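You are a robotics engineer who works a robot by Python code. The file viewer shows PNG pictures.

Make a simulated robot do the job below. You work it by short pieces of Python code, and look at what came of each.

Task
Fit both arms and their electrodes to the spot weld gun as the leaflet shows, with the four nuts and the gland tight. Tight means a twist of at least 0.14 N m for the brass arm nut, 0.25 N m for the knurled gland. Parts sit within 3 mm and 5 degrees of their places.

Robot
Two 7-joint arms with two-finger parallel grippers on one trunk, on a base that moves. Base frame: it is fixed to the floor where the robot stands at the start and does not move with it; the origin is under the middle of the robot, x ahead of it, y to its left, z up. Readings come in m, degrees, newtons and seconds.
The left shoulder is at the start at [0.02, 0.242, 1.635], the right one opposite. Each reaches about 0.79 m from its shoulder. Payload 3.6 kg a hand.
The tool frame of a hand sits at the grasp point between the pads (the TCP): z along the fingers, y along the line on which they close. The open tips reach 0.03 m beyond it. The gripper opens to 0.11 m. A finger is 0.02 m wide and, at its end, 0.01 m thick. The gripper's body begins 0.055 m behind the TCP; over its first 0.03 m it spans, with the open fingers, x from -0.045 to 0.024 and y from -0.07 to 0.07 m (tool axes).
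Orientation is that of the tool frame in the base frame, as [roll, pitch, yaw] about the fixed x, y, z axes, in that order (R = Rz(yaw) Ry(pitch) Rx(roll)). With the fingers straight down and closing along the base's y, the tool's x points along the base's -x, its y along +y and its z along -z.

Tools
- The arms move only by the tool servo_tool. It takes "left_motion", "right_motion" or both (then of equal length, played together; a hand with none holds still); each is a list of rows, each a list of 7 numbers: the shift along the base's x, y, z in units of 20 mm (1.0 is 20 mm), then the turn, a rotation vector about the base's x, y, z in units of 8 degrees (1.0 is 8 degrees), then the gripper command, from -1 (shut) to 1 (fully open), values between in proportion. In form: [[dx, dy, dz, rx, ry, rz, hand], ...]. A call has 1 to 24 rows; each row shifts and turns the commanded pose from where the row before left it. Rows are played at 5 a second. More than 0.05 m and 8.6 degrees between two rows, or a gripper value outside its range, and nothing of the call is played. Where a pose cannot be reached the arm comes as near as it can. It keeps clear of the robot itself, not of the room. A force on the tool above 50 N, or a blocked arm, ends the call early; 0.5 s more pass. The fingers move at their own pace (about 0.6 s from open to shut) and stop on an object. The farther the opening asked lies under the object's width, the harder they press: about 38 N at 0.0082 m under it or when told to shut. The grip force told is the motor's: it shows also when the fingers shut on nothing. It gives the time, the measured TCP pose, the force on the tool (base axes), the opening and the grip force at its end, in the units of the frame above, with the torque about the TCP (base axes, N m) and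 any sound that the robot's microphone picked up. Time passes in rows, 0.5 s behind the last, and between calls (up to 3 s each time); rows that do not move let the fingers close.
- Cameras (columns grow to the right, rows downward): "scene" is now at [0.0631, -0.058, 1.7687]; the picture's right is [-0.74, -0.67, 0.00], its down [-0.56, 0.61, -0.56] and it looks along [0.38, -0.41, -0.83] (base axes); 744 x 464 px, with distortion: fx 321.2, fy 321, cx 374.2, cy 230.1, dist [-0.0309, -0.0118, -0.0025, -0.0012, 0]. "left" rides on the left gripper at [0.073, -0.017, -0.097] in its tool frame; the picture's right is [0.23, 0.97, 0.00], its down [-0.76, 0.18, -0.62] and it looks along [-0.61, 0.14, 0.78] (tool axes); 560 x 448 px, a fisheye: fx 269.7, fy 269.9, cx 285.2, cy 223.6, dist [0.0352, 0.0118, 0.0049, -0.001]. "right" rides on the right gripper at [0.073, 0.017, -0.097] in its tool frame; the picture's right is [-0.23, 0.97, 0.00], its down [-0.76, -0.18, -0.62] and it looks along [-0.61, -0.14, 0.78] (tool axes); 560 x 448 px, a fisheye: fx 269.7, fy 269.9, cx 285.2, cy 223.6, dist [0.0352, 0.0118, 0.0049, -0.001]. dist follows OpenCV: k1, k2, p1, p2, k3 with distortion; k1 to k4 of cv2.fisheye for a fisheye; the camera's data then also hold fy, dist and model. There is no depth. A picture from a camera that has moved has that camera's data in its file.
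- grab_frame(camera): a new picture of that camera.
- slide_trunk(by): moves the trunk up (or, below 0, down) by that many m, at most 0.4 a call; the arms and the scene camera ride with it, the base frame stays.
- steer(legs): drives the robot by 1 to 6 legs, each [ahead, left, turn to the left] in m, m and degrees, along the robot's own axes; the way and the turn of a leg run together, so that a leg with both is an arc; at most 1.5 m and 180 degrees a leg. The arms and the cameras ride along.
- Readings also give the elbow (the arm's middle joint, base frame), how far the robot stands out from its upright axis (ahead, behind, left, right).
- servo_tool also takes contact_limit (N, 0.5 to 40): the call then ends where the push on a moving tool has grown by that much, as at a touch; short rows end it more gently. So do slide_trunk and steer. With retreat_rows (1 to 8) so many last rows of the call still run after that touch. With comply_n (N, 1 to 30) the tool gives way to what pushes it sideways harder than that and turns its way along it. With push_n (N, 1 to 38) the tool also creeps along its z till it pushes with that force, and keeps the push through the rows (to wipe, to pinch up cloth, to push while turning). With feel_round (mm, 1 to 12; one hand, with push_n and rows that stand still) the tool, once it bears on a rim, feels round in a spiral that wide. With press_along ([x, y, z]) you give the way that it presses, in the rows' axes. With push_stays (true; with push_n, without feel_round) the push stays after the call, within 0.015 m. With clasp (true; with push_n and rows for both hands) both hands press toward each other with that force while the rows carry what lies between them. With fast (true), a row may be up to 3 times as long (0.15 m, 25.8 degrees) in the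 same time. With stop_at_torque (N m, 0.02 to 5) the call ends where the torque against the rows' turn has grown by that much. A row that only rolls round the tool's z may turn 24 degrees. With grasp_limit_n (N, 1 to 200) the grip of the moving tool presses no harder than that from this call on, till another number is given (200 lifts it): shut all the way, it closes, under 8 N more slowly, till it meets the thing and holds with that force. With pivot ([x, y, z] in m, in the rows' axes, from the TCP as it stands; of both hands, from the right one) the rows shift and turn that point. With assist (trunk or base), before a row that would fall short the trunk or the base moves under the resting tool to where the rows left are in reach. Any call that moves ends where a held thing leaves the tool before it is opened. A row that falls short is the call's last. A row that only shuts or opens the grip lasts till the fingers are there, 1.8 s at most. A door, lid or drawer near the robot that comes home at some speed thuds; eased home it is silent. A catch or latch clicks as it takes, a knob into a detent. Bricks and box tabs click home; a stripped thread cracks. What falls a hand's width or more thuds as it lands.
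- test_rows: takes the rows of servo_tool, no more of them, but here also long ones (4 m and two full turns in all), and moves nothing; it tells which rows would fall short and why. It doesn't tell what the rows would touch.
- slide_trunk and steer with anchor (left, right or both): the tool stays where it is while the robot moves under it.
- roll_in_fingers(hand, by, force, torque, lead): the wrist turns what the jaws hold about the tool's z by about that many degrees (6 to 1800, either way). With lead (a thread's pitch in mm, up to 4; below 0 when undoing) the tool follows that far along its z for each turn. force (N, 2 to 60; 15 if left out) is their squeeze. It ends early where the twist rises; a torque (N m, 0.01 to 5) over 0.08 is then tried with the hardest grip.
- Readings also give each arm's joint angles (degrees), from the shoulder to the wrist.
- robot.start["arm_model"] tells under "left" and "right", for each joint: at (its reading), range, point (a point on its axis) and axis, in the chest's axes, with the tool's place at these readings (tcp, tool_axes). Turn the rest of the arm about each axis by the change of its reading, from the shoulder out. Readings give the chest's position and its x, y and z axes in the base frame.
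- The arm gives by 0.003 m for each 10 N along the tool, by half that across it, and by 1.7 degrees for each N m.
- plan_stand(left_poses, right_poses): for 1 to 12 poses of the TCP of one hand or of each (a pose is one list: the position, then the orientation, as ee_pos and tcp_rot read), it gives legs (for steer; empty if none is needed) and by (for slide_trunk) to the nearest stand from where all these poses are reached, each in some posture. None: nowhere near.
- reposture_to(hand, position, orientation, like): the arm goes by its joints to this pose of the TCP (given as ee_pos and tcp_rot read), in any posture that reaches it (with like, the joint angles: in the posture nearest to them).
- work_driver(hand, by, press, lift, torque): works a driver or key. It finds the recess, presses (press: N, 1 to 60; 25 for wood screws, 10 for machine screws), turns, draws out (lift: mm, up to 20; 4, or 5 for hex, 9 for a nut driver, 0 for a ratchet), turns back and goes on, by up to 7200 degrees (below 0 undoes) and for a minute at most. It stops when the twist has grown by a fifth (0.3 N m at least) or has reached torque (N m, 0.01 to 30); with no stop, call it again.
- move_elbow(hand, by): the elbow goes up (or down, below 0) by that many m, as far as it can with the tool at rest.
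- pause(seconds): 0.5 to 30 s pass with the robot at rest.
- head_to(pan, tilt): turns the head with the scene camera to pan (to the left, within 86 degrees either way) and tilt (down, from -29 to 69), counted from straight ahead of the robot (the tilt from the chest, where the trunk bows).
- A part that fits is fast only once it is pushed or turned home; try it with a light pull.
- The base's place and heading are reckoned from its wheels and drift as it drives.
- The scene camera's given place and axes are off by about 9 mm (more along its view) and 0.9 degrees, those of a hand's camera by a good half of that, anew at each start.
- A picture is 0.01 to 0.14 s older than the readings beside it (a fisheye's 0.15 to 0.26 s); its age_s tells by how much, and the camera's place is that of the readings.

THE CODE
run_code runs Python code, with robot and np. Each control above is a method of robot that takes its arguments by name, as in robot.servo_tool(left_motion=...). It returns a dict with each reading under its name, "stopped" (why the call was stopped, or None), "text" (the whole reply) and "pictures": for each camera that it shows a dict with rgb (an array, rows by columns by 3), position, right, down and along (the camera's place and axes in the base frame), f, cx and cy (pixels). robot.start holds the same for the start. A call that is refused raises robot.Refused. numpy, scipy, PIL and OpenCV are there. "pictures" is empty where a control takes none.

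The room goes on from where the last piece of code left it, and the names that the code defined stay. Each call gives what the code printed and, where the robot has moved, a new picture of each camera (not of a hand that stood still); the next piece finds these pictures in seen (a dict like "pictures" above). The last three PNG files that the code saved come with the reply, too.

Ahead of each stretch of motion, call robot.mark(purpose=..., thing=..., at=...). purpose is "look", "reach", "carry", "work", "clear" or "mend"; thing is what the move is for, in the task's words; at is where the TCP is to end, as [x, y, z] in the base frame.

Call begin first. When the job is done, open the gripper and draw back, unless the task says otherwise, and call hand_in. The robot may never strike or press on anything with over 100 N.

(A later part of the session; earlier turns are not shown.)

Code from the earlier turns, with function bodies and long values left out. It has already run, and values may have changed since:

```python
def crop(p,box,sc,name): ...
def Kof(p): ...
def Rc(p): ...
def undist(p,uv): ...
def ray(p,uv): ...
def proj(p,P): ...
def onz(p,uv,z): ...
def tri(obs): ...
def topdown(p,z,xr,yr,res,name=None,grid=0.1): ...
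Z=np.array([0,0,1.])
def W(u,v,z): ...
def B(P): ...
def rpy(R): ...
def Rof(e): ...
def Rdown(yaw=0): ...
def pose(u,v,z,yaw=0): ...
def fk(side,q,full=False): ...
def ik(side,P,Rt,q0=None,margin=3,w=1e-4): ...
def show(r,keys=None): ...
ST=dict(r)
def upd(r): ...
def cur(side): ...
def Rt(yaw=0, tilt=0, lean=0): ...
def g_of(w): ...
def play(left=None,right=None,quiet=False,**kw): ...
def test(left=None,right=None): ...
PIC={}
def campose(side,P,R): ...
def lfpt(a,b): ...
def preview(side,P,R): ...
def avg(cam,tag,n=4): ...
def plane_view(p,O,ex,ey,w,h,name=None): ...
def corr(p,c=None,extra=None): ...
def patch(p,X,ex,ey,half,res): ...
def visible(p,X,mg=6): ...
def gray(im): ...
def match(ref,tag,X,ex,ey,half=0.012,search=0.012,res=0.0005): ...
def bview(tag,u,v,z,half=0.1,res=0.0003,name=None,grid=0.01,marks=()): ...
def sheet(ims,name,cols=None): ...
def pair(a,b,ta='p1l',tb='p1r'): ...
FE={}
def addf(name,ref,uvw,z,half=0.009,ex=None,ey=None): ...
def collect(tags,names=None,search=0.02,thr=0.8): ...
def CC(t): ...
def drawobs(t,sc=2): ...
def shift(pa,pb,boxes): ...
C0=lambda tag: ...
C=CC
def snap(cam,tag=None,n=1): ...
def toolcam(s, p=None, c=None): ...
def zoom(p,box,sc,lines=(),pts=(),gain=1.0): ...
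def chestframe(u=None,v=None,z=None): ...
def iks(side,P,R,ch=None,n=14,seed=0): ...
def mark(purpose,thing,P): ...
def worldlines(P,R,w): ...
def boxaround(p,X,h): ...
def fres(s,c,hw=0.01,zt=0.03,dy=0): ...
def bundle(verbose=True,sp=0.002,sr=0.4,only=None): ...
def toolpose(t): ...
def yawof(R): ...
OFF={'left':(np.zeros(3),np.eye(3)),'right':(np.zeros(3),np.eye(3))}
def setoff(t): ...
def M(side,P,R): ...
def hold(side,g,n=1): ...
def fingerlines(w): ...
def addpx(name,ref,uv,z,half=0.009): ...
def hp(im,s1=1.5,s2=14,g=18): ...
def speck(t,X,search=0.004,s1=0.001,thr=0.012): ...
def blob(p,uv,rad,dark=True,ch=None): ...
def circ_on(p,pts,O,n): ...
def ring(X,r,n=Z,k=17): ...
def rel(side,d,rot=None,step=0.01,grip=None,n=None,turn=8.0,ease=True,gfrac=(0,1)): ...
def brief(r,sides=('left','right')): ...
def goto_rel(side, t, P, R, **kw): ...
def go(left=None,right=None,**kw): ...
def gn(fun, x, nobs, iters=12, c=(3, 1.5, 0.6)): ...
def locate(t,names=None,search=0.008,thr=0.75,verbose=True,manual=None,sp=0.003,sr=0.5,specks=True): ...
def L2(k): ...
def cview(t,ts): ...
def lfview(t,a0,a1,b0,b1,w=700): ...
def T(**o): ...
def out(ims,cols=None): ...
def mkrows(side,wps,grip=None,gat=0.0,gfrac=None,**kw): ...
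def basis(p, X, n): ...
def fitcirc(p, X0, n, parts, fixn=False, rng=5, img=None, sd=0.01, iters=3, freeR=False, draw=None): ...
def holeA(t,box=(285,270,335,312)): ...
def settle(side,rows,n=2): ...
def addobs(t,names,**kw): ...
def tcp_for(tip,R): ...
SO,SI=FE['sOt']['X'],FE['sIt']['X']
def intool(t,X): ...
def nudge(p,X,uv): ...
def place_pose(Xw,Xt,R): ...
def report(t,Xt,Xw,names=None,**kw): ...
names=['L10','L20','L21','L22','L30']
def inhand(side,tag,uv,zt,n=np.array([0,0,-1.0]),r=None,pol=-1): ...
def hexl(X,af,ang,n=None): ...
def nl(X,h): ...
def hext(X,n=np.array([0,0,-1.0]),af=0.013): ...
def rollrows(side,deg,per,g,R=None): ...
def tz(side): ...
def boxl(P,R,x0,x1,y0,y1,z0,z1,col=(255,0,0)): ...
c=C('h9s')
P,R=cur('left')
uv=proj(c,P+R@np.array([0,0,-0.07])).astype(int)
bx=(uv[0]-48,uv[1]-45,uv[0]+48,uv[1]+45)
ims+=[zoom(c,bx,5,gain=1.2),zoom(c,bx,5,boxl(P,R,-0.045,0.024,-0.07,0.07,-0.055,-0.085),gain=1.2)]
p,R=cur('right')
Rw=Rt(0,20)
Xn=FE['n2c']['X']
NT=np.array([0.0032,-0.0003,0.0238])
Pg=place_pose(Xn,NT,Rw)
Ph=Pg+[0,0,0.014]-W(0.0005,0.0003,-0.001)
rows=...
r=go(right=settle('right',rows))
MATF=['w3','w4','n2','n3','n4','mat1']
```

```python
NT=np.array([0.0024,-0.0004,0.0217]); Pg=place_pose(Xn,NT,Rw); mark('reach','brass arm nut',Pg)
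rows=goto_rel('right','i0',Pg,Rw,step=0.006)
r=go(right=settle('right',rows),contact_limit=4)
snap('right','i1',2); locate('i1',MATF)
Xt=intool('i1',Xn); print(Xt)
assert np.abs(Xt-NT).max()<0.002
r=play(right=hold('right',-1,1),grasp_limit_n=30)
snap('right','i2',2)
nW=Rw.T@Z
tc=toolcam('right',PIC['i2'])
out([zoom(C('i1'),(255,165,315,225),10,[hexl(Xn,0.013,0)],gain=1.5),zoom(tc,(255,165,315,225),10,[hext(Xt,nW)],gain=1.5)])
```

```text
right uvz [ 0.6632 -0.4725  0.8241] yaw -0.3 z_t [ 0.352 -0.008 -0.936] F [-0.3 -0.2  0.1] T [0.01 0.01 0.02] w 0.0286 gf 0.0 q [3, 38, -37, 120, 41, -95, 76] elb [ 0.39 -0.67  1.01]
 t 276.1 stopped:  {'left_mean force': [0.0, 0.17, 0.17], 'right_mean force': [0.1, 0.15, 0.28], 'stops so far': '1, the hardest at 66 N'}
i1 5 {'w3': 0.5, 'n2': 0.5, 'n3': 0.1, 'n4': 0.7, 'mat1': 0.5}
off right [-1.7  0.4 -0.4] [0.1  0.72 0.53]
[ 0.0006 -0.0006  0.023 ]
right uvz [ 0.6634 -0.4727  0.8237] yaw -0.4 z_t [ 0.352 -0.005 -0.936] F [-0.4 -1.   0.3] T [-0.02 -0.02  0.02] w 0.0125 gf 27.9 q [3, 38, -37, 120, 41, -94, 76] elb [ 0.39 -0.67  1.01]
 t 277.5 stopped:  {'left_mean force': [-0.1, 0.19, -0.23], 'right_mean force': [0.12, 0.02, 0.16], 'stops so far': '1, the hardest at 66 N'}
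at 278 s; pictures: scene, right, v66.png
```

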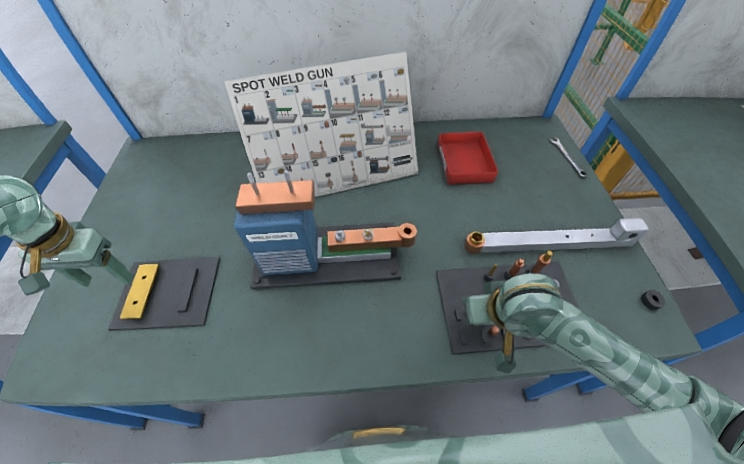

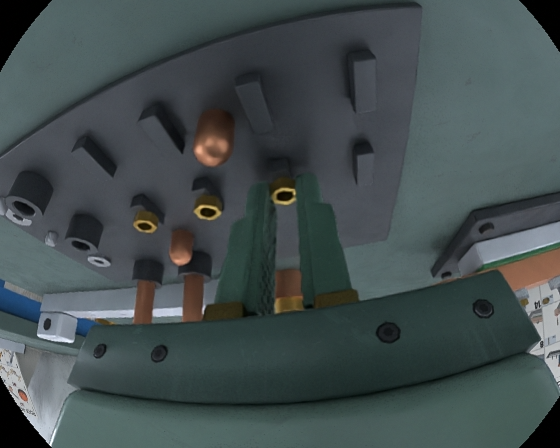

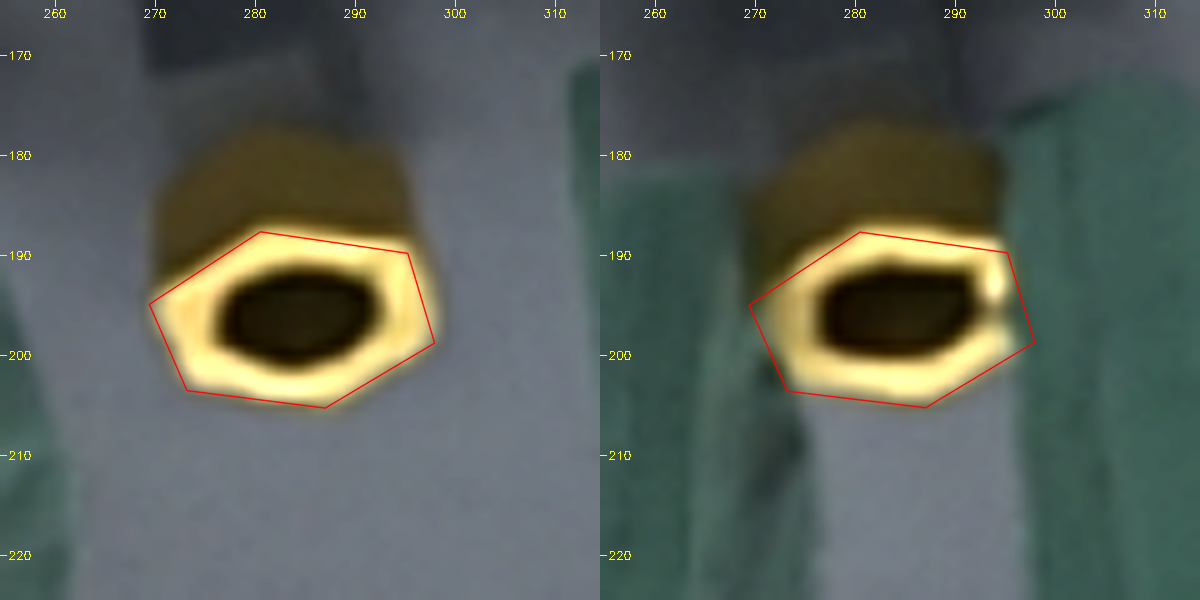

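```python
NT=inhand('right','i2',(284.0,196.0),[0.0015,0,0.0218],n=np.array([-0.352,0,-0.936])); print(NT)
Rp=Rt(90,20.5)
Ph=place_pose(SI+[0,0,0.0068+0.005],NT,Rp)-W(-0.001,0.001,-0.0015); print(B(Ph))
mark('carry','brass arm nut',Ph)
r=go(right=rel('right',(0,0,0.008),step=0.004,ease=False),contact_limit=8)
assert not r['stopped']
p,R=cur('right')
rows=mkrows('right',[(p+W(0.005,0.005,0.04),Rt(6,20.5)),(W(0.72,-0.41,0.92),Rt(35,20.5)),(W(0.815,-0.28,0.935),Rt(80,20.5)),(Ph+W(0,-0.012,0.012),Rp),(Ph,Rp)],step=0.035)
r=go(right=settle('right',rows))
snap('right','i3',2)
OFF['right']=(W(-0.001,0.001,-0.0015),np.eye(3))
locate('i3',names,sp=0.0015,sr=0.3)
c=C('i3'); P,R=toolpose('i3')
L=[(hext(NT,nW),(0,255,0))]; L=[([P+R@x for x in L[0][0]],(0,255,0)),(ring(SI,0.003),(255,0,0)),(ring(SO,0.003),(255,0,0)),(ring(np.r_[SI[:2],0.8595],0.0112),(255,0,0))]
print((B(P+R@NT-SI)*1e3).round(2))
out([zoom(c,(210,30,350,230),6,gain=1.2),zoom(c,(210,30,350,230),6,L,gain=1.2)])
```

```text
[ 0.002  -0.0003  0.0216]
[ 0.8378 -0.2079  0.9035]
right uvz [ 0.6625 -0.4729  0.833 ] yaw -0.4 z_t [ 0.352 -0.005 -0.936] F [-0.1  0.8  0.4] T [ 0.01  0.01 -0.02] w 0.0125 gf 27.4 q [3, 38, -37, 121, 42, -96, 77] elb [ 0.39 -0.67  1.02]
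 t 278.3 stopped:  {'stops so far': '1, the hardest at 66 N'}
right uvz [ 0.8374 -0.2073  0.903 ] yaw 90.0 z_t [-0.     0.352 -0.936] F [ 0.3 -0.2  0.2] T [ 0.   -0.01 -0.01] w 0.0125 gf 27.4 q [54, -2, -51, 59, 79, -96, -18] elb [ 0.62 -0.46  1.08]
 t 281.6 stopped:  {'left_mean force': [0.23, -0.15, 0.27], 'right_mean force': [0.18, 0.09, -0.47], 'stops so far': '1, the hardest at 66 N'}
i3 4 {'L20': 0.2, 'L21': 0.1, 'L22': 0.1, 'L30': 0.1}
off right [ 0.2  1.5 -1.6] [-0.12 -0.07  0.12]
[ 0.78  1.15 11.26]
at 282 s; pictures: scene, right, v67.png
```

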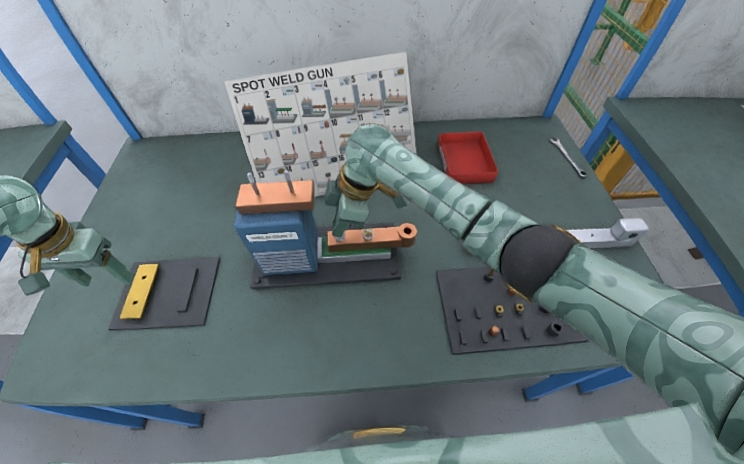

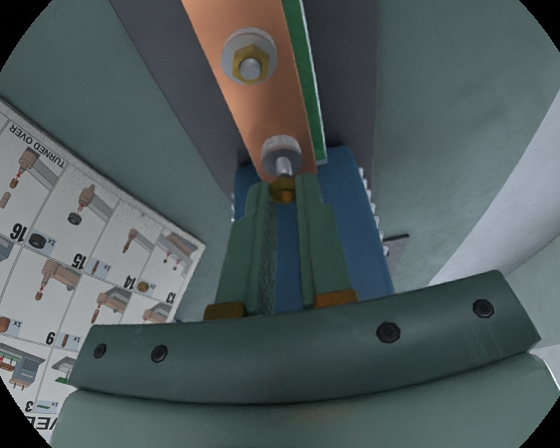

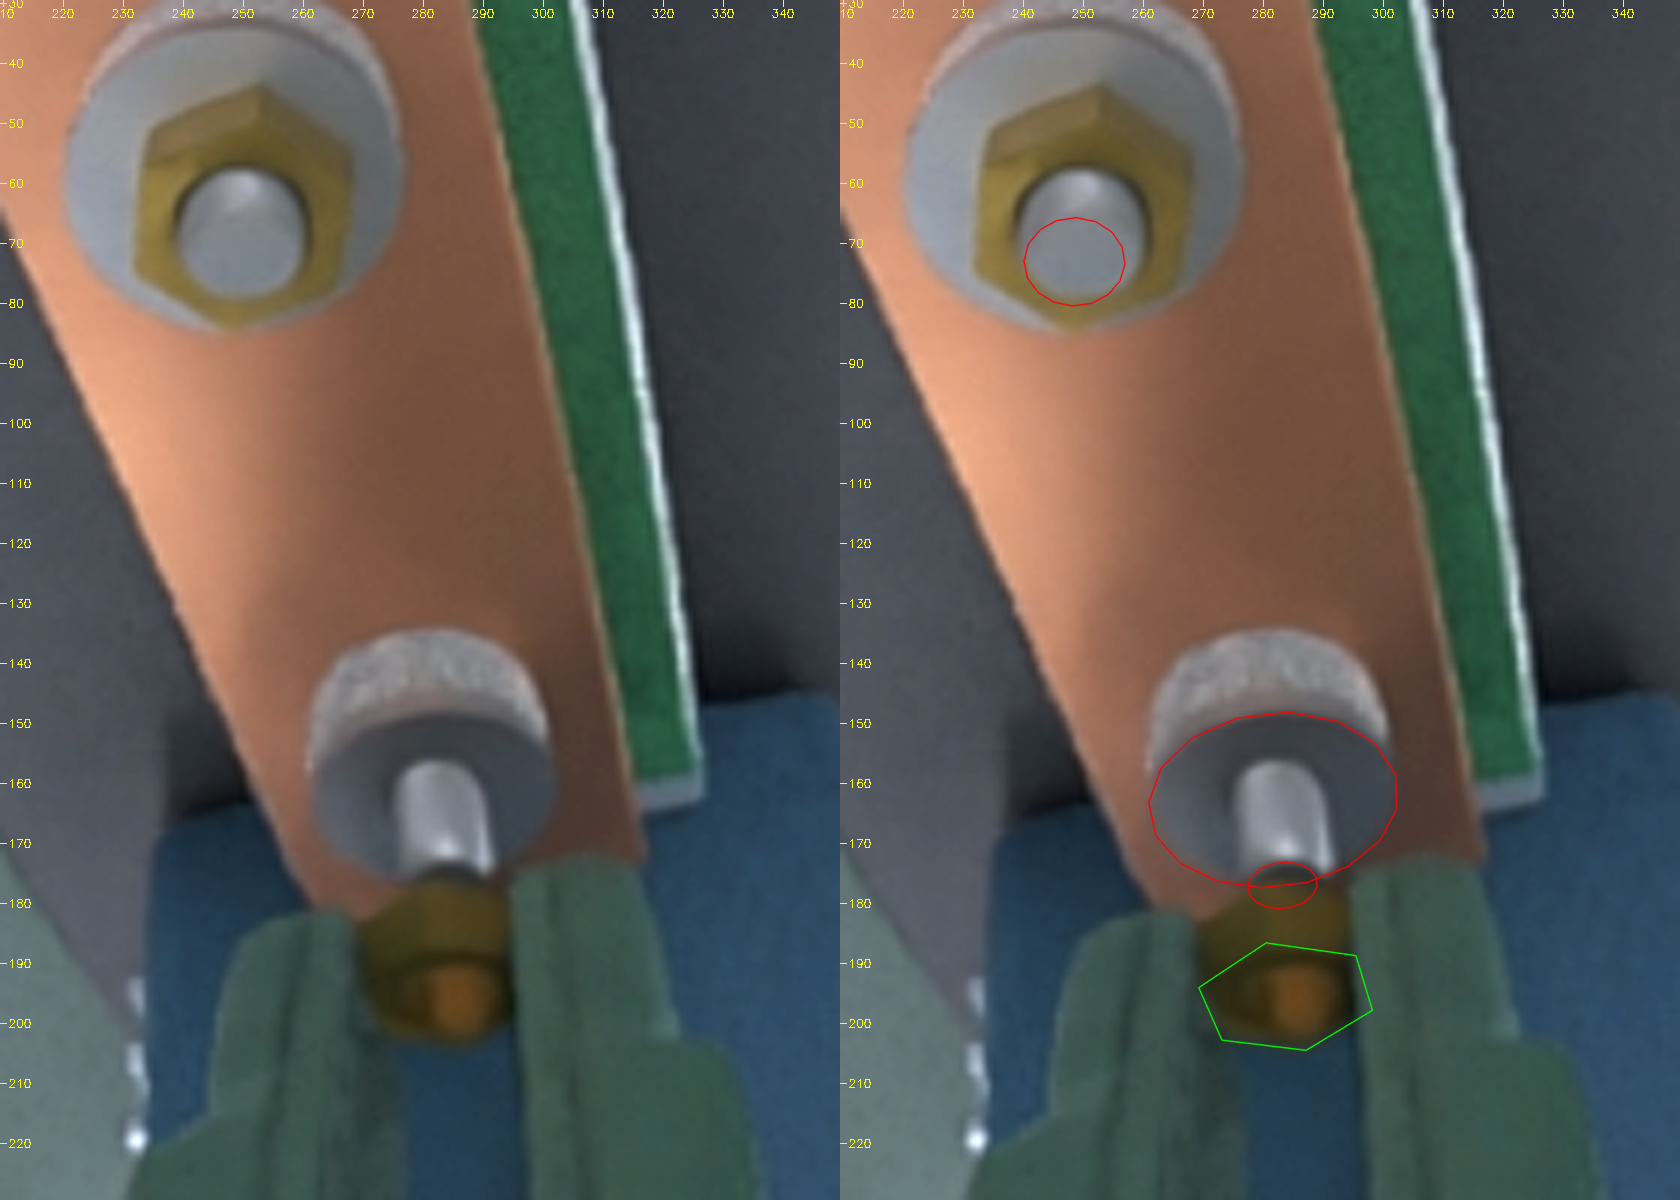

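```python
FE['wIt']=dict(X=np.r_[SI[:2],0.8595]); FE['wOt']=dict(X=np.r_[SO[:2],0.8597])
locate('i3',names,sp=0.0015,sr=0.3,manual={'sOt':(249.8,71.8),'wIt':(282.8,162.2),'sIt':(284.3,177.0)})
P,R=toolpose('i3'); e=B(P+R@NT-SI); print((e*1e3).round(2))
p,R=cur('right'); mark('carry','brass arm nut',p-W(*e))
rows=rel('right',(-e[0]*0.9,-e[1]*0.85,-0.001),n=1,ease=False)+hold('right',-1,1)+[[0,0,-0.06,0,0,0,-1] for i in range(11)]
r=go(right=settle('right',rows),contact_limit=3)
snap('right','i4',2)
out([zoom(C('i4'),(250,140,320,220),10,gain=1.6)])
```

```text
i3 7 {'L20': 0.1, 'L21': 0.1, 'L22': 0.1, 'L30': 0.2, 'sOt': 0.1, 'wIt': 0.9, 'sIt': 0.4}
off right [ 0.8  2.  -1.8] [-0.12 -0.07  0.09]
[ 1.42  1.68 11.01]
right uvz [ 0.8373 -0.2084  0.8976] yaw 89.9 z_t [ 0.001  0.352 -0.936] F [0.2 0.4 1.6] T [0.02 0.02 0.02] w 0.0125 gf 27.8 q [53, -1, -51, 59, 79, -96, -18] elb [ 0.62 -0.46  1.08]
 t 283.8 stopped: stopped in row 8 (right hand): the force on the tool changed by as much as was asked; the  {'stops so far': '1, the hardest at 66 N'}
at 284 s; pictures: scene, right, v68.png
```

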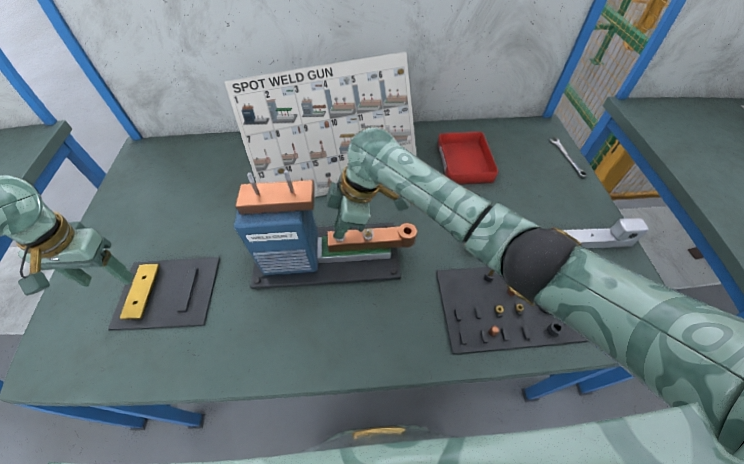

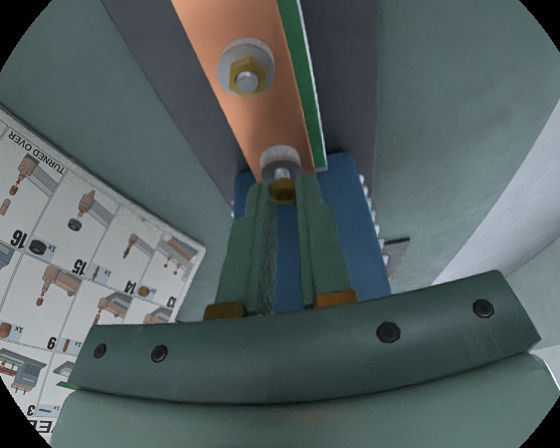

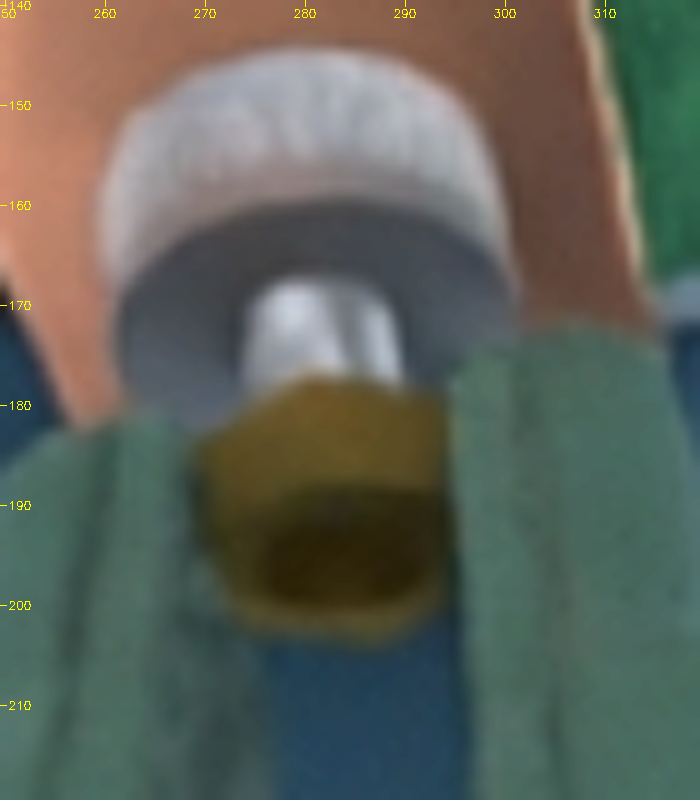

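```python
rows=rel('right',(0.0,0.0009,0),n=3,ease=False)+hold('right',-1,7)
r=play(right=rows,push_n=2.5,press_along=[0,0,-1])
snap('right','i5',2)
out([zoom(C('i5'),(250,140,320,220),10,gain=1.6)])
```

```text
right uvz [ 0.838  -0.2079  0.8937] yaw 89.8 z_t [ 0.004  0.353 -0.935] F [0.7 0.5 3.6] T [-0.01 -0.06  0.  ] w 0.0125 gf 27.6 q [53, -2, -51, 58, 78, -95, -19] elb [ 0.61 -0.46  1.08]
 t 286.0 stopped:  {'left_mean force': [0.04, 0.13, 0.07], 'right_mean force': [1.61, 0.12, 0.66], 'stops so far': '1, the hardest at 66 N'}
at 286 s; pictures: scene, right, v69.png
```

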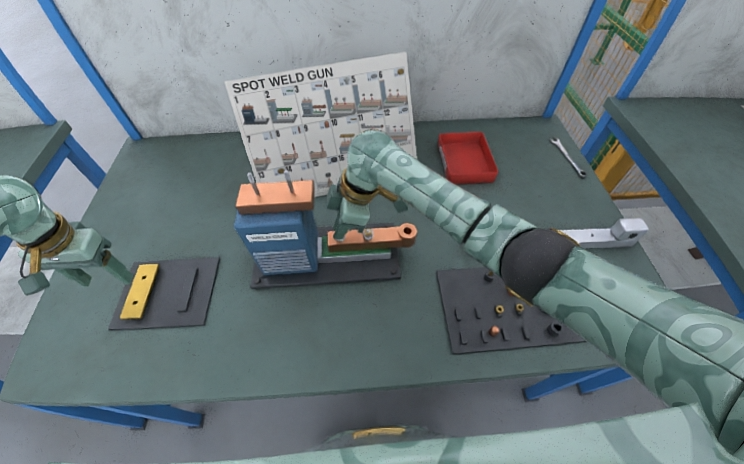

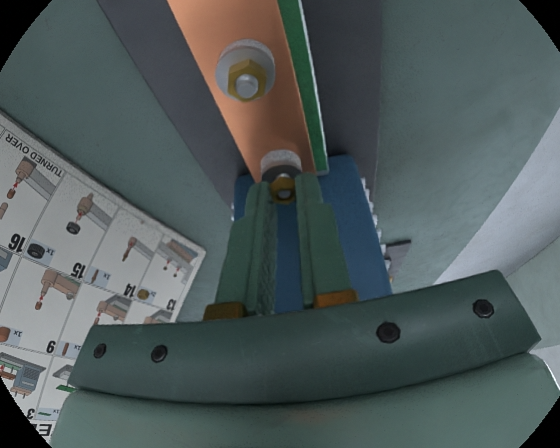

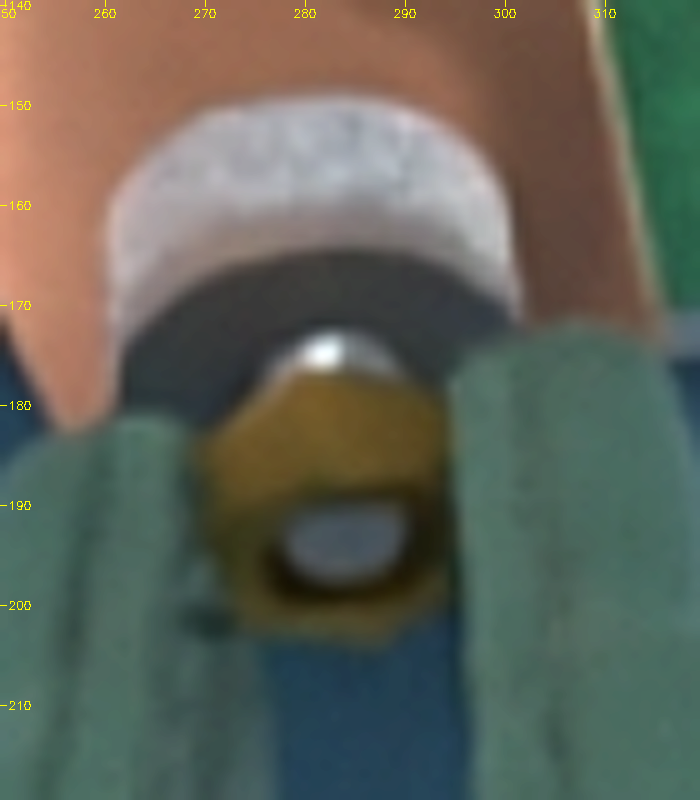

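```python
NC=NT-0.0034*np.array([-0.352,0,-0.936])
def piv(side,Xt): return [float(x) for x in cur(side)[1]@Xt]
def zrows(deg,g,dz=0,per=8.58):
    n=int(np.ceil(abs(deg)/per-1e-6)); return [[0,0,float(dz/n/0.02),0,0,float(deg/n/8),float(g)] for i in range(n)]
def nutpos(side,Xt): p,R=cur(side); return B(p+R@Xt)
print(robot.test_rows(right_motion=zrows(-45,-1)+zrows(60,-1))['text'][:300])
p,R=cur('right'); mark('work','brass arm nut',p-[0,0,0.002]); print(nutpos('right',NC))
r=play(right=zrows(-45,-1),pivot=piv('right',NC),push_n=3,press_along=[0,0,-1]); print(nutpos('right',NC))
snap('right','i6',1)
gop=g_of(0.021)
r=play(right=hold('right',gop,1)+zrows(60,gop),pivot=piv('right',NC)); print(nutpos('right',NC))
snap('right','i7',2)
out([zoom(C('i6'),(250,140,320,220),10,gain=1.6),zoom(C('i7'),(250,140,320,220),10,gain=1.6)])
```

```text
every row is in reach
[ 0.8384 -0.2021  0.8694]
right uvz [ 0.8338 -0.2071  0.8934] yaw 44.9 z_t [ 0.249  0.251 -0.935] F [2.2 0.4 1.5] T [ 0.01 -0.04 -0.04] w 0.0125 gf 27.3 q [46, -1, -52, 72, 58, -94, 33] elb [ 0.59 -0.47  1.05]
 t 287.7 stopped:  {'stops so far': '1, the hardest at 66 N'}
[ 0.8381 -0.2032  0.8691]
right uvz [ 0.8378 -0.2068  0.8933] yaw 105.1 z_t [-0.09   0.34  -0.936] F [ 0.4 -0.1 -0.6] T [ 0.02 -0.02 -0.03] w 0.0214 gf 0.0 q [56, -5, -51, 49, 84, -98, -36] elb [ 0.62 -0.44  1.1 ]
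 t 290.6 stopped:  {'stops so far': '1, the hardest at 66 N'}
[ 0.8366 -0.2012  0.869 ]
at 291 s; pictures: scene, right, v70.png
```

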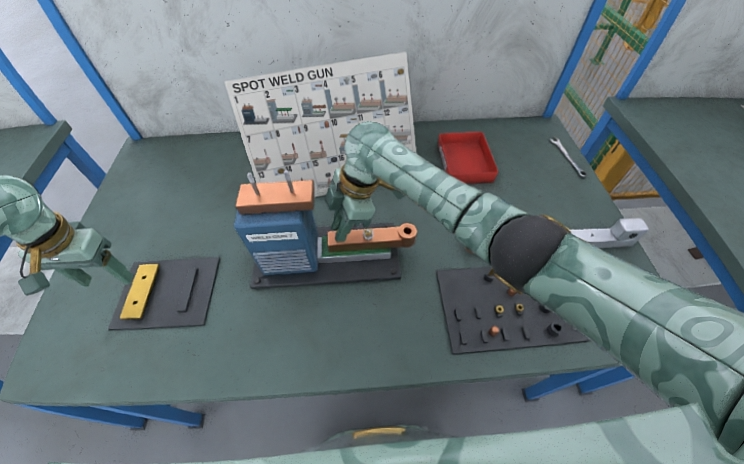

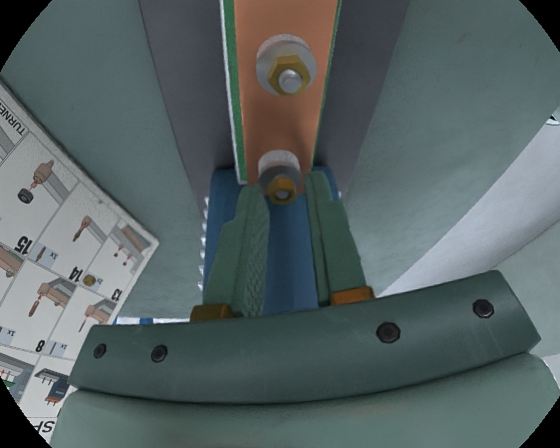

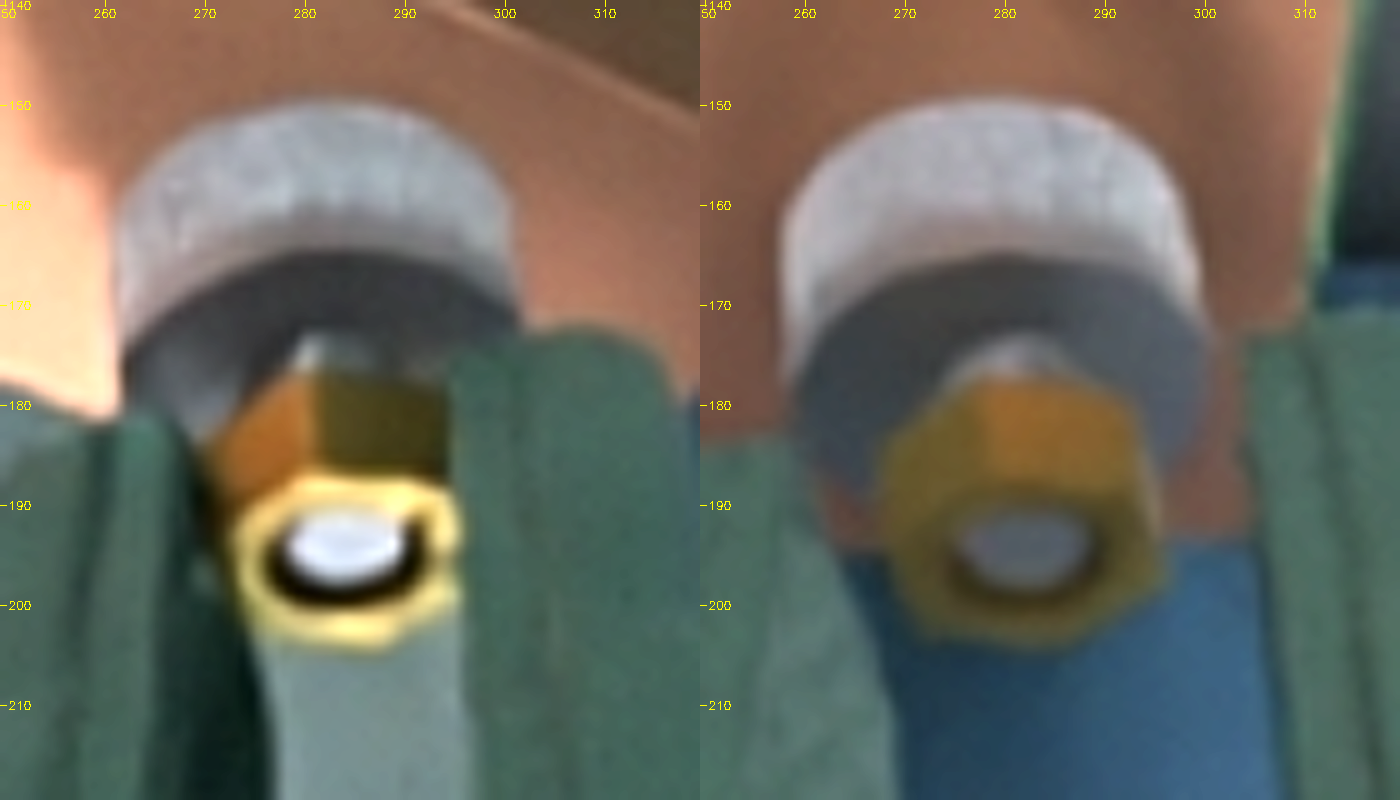

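```python
gcl=g_of(0.0085)
def stroke(side,Xt,dz=-0.00008,tq=0.2,deg=60,pre=None):
    rows=(pre or [])+hold(side,gcl,1)+zrows(-deg,gcl,dz)+hold(side,gcl,1)+hold(side,gop,1)+zrows(deg,gop)
    r=play(**{side:rows},pivot=piv(side,Xt),stop_at_torque=tq,quiet=True,grasp_limit_n=200)
    print(r['time_s'],nutpos(side,Xt),'yaw %.1f'%yawof(cur(side)[1]),B(ST[side+'_force']).round(1),B(ST[side+'_wrist_torque']).round(2),ST[side+'_grip_width'],(r['stopped'] or '')[:70])
    return r
pre=rel('right',(0.0007,0,0),n=1,ease=False)
for i in range(6):
    r=stroke('right',NC,pre=pre if i==0 else None)
    if r['stopped']: break
snap('right','i8',2)
out([zoom(C('i7'),(250,140,320,220),10,gain=1.6),zoom(C('i8'),(250,140,320,220),10,gain=1.6)])
```

```text
295.4 [ 0.838  -0.2008  0.8682] yaw 104.9 [ 0.3  0.3 -0.4] [-0.01  0.03 -0.04] 0.0213 
300.2 [ 0.8378 -0.202   0.869 ] yaw 104.9 [ 0.1 -0.4 -0.5] [-0.    0.01  0.  ] 0.0213 
304.5 [ 0.8371 -0.2018  0.8684] yaw 105.4 [-1.   0.1 -0.6] [-0.02 -0.02  0.03] 0.0213 
308.8 [ 0.8376 -0.2027  0.8681] yaw 105.2 [-0.9  0.4  0.1] [-0.01  0.01 -0.02] 0.0213 
313.1 [ 0.8373 -0.2015  0.8682] yaw 105.2 [-0.   0.3  0.4] [-0.   -0.02 -0.01] 0.0213 
317.4 [ 0.8382 -0.2011  0.869 ] yaw 105.1 [0.7 0.4 0.1] [ 0.01 -0.01  0.02] 0.0213
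at 317 s; pictures: scene, v71.png
```

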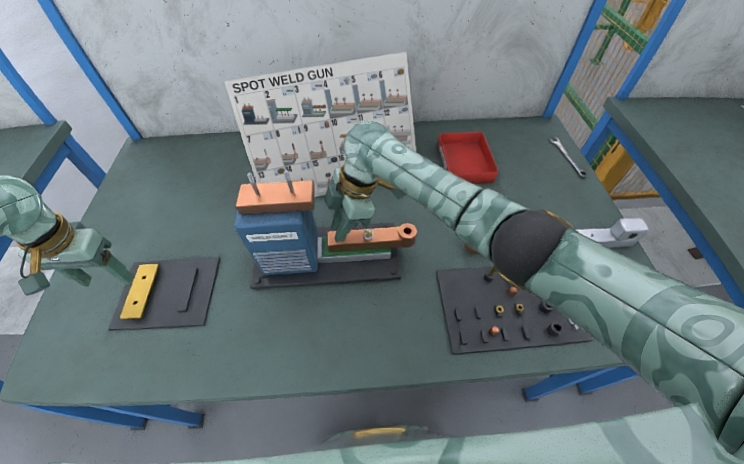

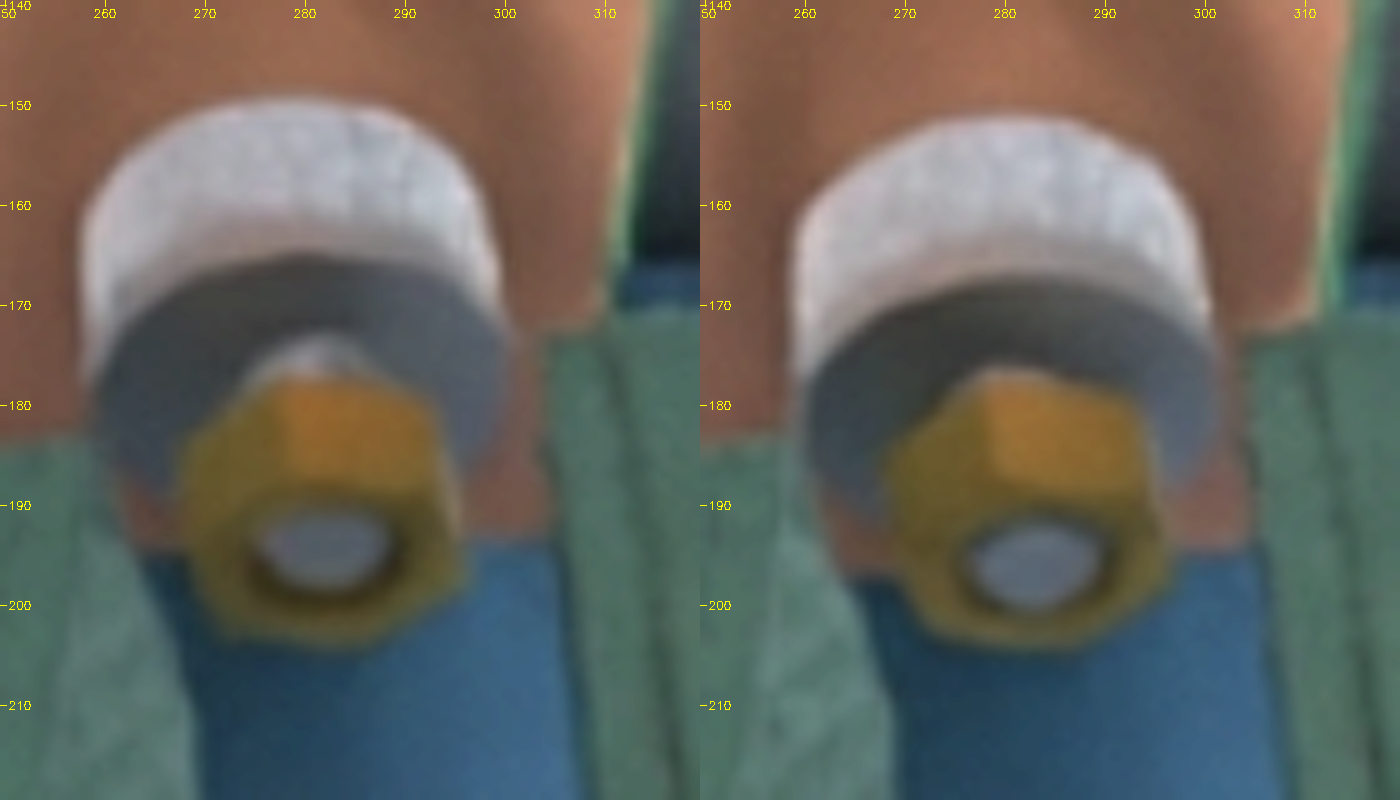

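```python
for i in range(14):
    r=stroke('right',NC,dz=-0.00005)
    if r['stopped']: break
snap('right','i9',2)
out([zoom(C('i8'),(250,140,320,220),10,gain=1.6),zoom(C('i9'),(250,140,320,220),10,gain=1.6)])
```

```text
321.9 [ 0.8371 -0.2016  0.869 ] yaw 105.1 [ 0.1 -0.7 -0.7] [-0.03  0.01  0.03] 0.0213 
326.2 [ 0.8384 -0.2022  0.8694] yaw 105.1 [-0.1 -1.3  0.3] [ 0.02 -0.05 -0.01] 0.0213 
330.5 [ 0.8386 -0.2005  0.8686] yaw 105.1 [-0.7  1.  -0.3] [-0.02  0.05  0.  ] 0.0213 
334.8 [ 0.8378 -0.2017  0.8681] yaw 105.1 [-0.2 -0.3 -0.1] [ 0.03  0.01 -0.01] 0.0213 
339.1 [ 0.8383 -0.203   0.8693] yaw 105.1 [-0.4  0.1 -0.3] [ 0.01 -0.02 -0.01] 0.0213 
343.6 [ 0.8376 -0.2033  0.8687] yaw 105.1 [ 0.4 -0.1 -0.6] [-0.   -0.02 -0.01] 0.0213 
347.9 [ 0.8383 -0.2023  0.8687] yaw 105.2 [0.  0.2 0.6] [ 0.   -0.01 -0.04] 0.0213 
352.1 [ 0.8379 -0.201   0.8696] yaw 105.1 [-0.3 -0.7  0.4] [ 0.01 -0.03  0.02] 0.0213 
356.6 [ 0.8387 -0.2018  0.8683] yaw 104.9 [-0.2  0.3 -0.3] [ 0.04 -0.01 -0.01] 0.0213 
360.9 [ 0.8376 -0.2028  0.8681] yaw 105.1 [-0.1 -0.4 -0.8] [ 0.02  0.02 -0.01] 0.0213 
365.5 [ 0.8375 -0.2007  0.8681] yaw 105.0 [-0.5 -0.8 -0.4] [ 0.02  0.02 -0.01] 0.0213 
369.8 [ 0.8384 -0.2017  0.8671] yaw 105.0 [ 0.7  0.5 -0.3] [-0.03  0.01 -0.02] 0.0213 
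374.2 [ 0.8387 -0.2017  0.8694] yaw 105.3 [1.  0.8 0.5] [ 0.02 -0.   -0.02] 0.0213 
378.4 [ 0.8389 -0.202   0.8695] yaw 105.1 [-0.2 -0.3 -0.5] [ 0.02  0.02 -0.02] 0.0212
at 378 s; pictures: scene, v72.png
```

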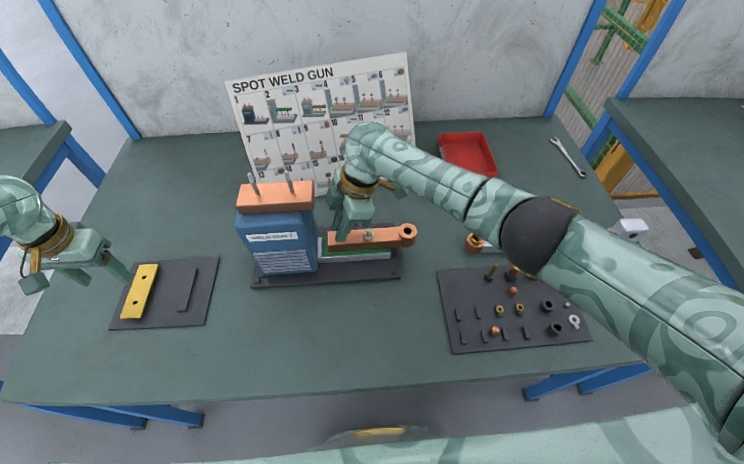

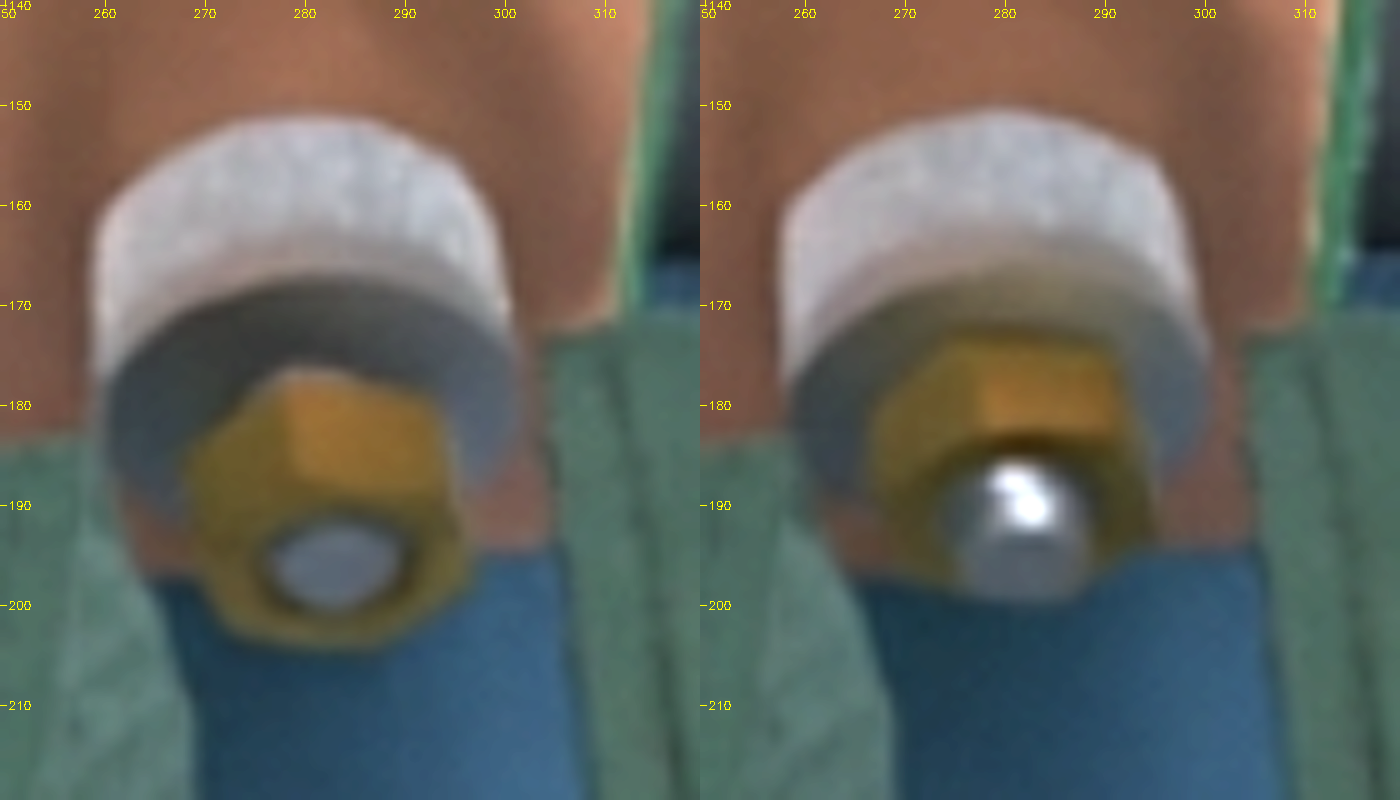

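```python
OFF['right']=(W(-0.0005,0.001,-0.0015),np.eye(3))
c=C('i9'); out([zoom(c,(255,45,320,110),10,gain=1.4)])
locate('i9',None,sp=0.0015,sr=0.3,manual={'sIt':(281.8,195.5),'wIt':(279.5,180.5)})
P,R=toolpose('i9'); print(B(P),'corner',B(P+R@np.array([0.0095,0,0.028])),'nut top in tool',intool('i9',np.r_[SI[:2],0.8663]), proj(C('i9'),SO))
```

```text
i9 2 {'sIt': 0.3, 'wIt': 0.4}
off right [-3.1  1.6 -3.9] [-0.21 -0.01  0.09]
[ 0.8372 -0.206   0.8899] corner [ 0.8368 -0.2051  0.8604] nut top in tool [ 0.004  -0.0013  0.0237] [290.6997  84.4863]
at 378 s; pictures: v73.png
```

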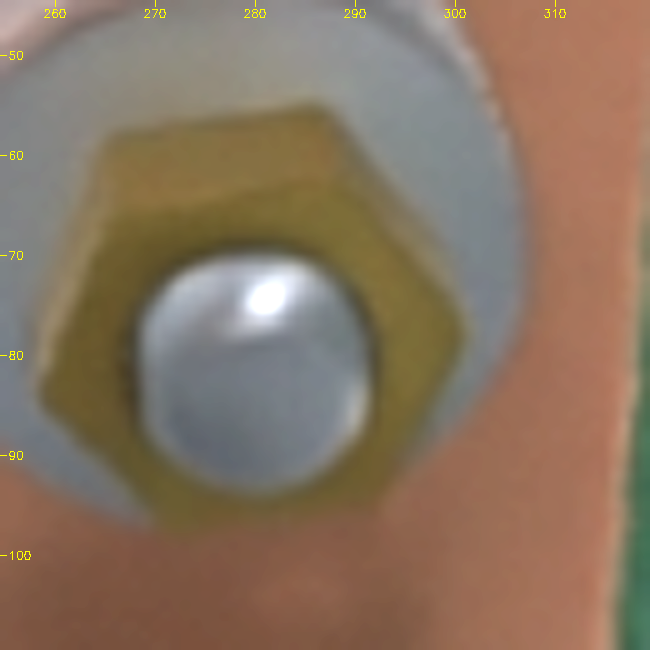

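```python
snap('right','i10',2); brief(ST,['right']); print(PIC['i10'].get('age_s'))
out([zoom(C('i10'),(240,40,330,220),5,[ring(SO,0.003),ring(SI,0.003)],gain=1.4),zoom(C('i8'),(240,40,330,220),5,[ring(SO,0.003),ring(SI,0.003)],gain=1.4),zoom(C('i7'),(240,40,330,220),5,[ring(SO,0.003),ring(SI,0.003)],gain=1.4)],3)
```

```text
right uvz [ 0.8403 -0.2076  0.8938] yaw 105.1 z_t [-0.097  0.34  -0.935] F [-0.2 -0.3 -0.5] T [ 0.02  0.02 -0.02] w 0.0212 gf 0.0 q [61, -2, -63, 48, 93, -91, -37] elb [ 0.64 -0.45  1.11]
 t 378.4 stopped:  {'right hand out of reach, approached as far as the arm can': "row 4 (row 4: the arm would meet the robot's body; short by 0.005 m and 0.0 degrees)", 'left_mean force': [0.04, 0.13, 0.07], 'right_mean force': [1.61, 0.12, 0.66], 'stops so far': '1, the hardest at 66 N', 'fingers rolled': 1200.0, 'strokes': 8}
0.233
at 378 s; pictures: v74.png
```

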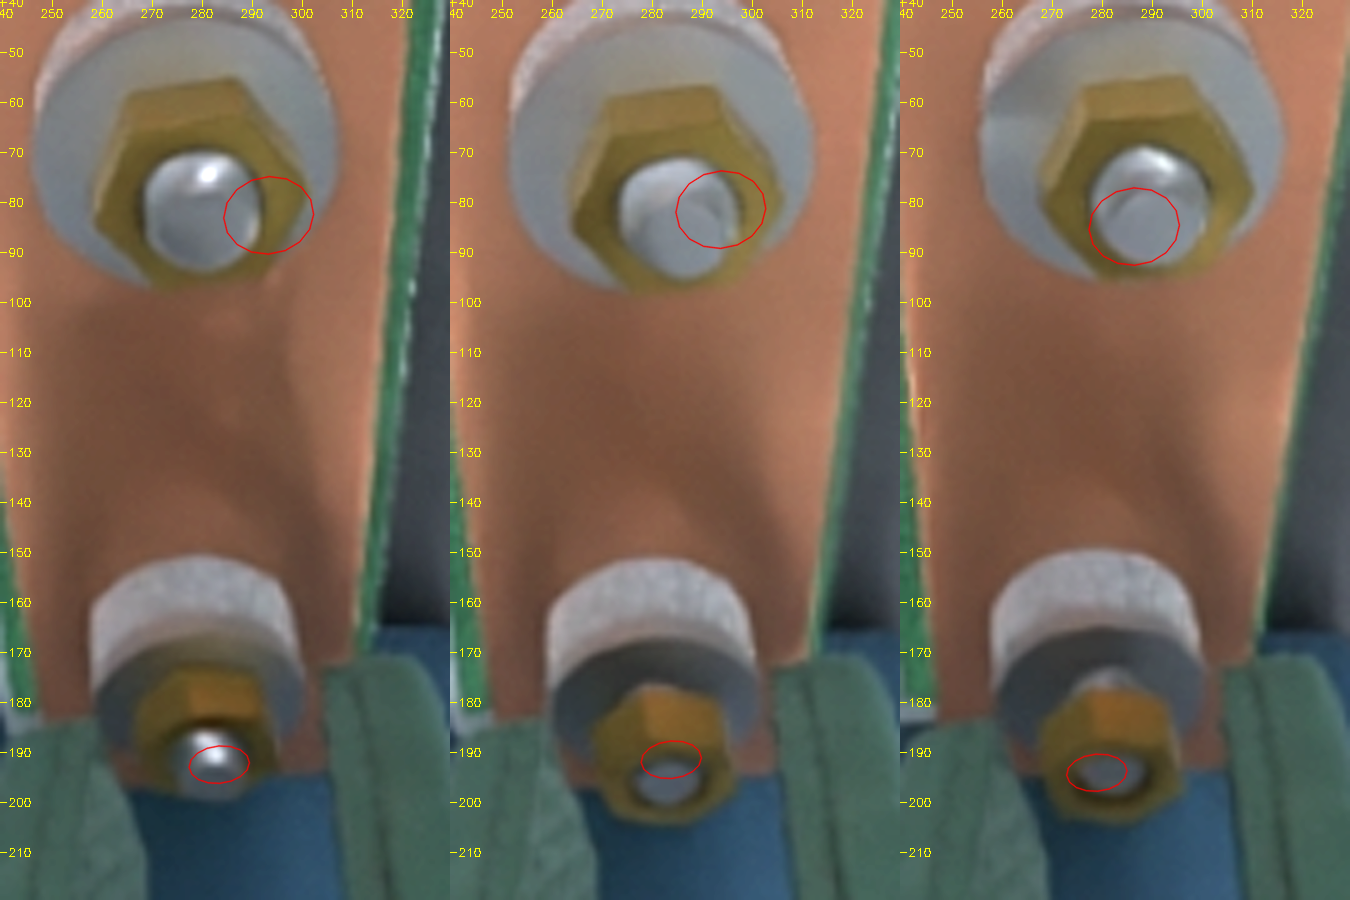

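```python
for i in range(5):
    pre=rel('right',(0,0,-0.001),n=1,ease=False) if i==0 else []
    r=play(right=pre+hold('right',-1,1)+zrows(-60,-1,per=6),pivot=piv('right',NC),stop_at_torque=0.27)
    if r['stopped']: break
    r=play(right=hold('right',gop,1)+zrows(60,gop),pivot=piv('right',NC),quiet=True)
snap('right','i11',2)
out([zoom(C('i11'),(250,140,320,220),10,gain=1.6)])
```

```text
right uvz [ 0.8338 -0.2069  0.8912] yaw 44.9 z_t [ 0.244  0.249 -0.937] F [-3.5 -1.7  0.9] T [-0.16  0.08  0.02] w 0.0119 gf 38.2 q [55, 4, -68, 72, 67, -85, 40] elb [ 0.62 -0.49  1.08]
 t 381.4 stopped:  {'stops so far': '1, the hardest at 66 N'}
right uvz [ 0.8345 -0.2055  0.8921] yaw 45.2 z_t [ 0.246  0.252 -0.936] F [-0.1  1.9  0.3] T [-0.02  0.02 -0.01] w 0.0118 gf 38.1 q [56, 4, -69, 71, 68, -84, 39] elb [ 0.62 -0.49  1.08]
 t 386.8 stopped:  {'stops so far': '1, the hardest at 66 N'}
right uvz [ 0.8326 -0.2059  0.8926] yaw 45.2 z_t [ 0.247  0.248 -0.937] F [0.5 0.8 1.3] T [-0.02  0.02 -0.03] w 0.012 gf 37.5 q [56, 5, -70, 72, 68, -84, 40] elb [ 0.62 -0.49  1.08]
 t 391.8 stopped:  {'stops so far': '1, the hardest at 66 N'}
right uvz [ 0.8349 -0.2082  0.8933] yaw 62.4 z_t [ 0.159  0.314 -0.936] F [-1.6 -1.  -0.2] T [0.03 0.05 0.04] w 0.0119 gf 37.9 q [58, 5, -70, 68, 76, -81, 17] elb [ 0.63 -0.5   1.09]
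 t 396.8 stopped: stopped in row 9 (right hand): the torque grew by the amount asked; the commanded pose is  {'stops so far': '1, the hardest at 66 N'}
at 397 s; pictures: scene, right, v75.png
```

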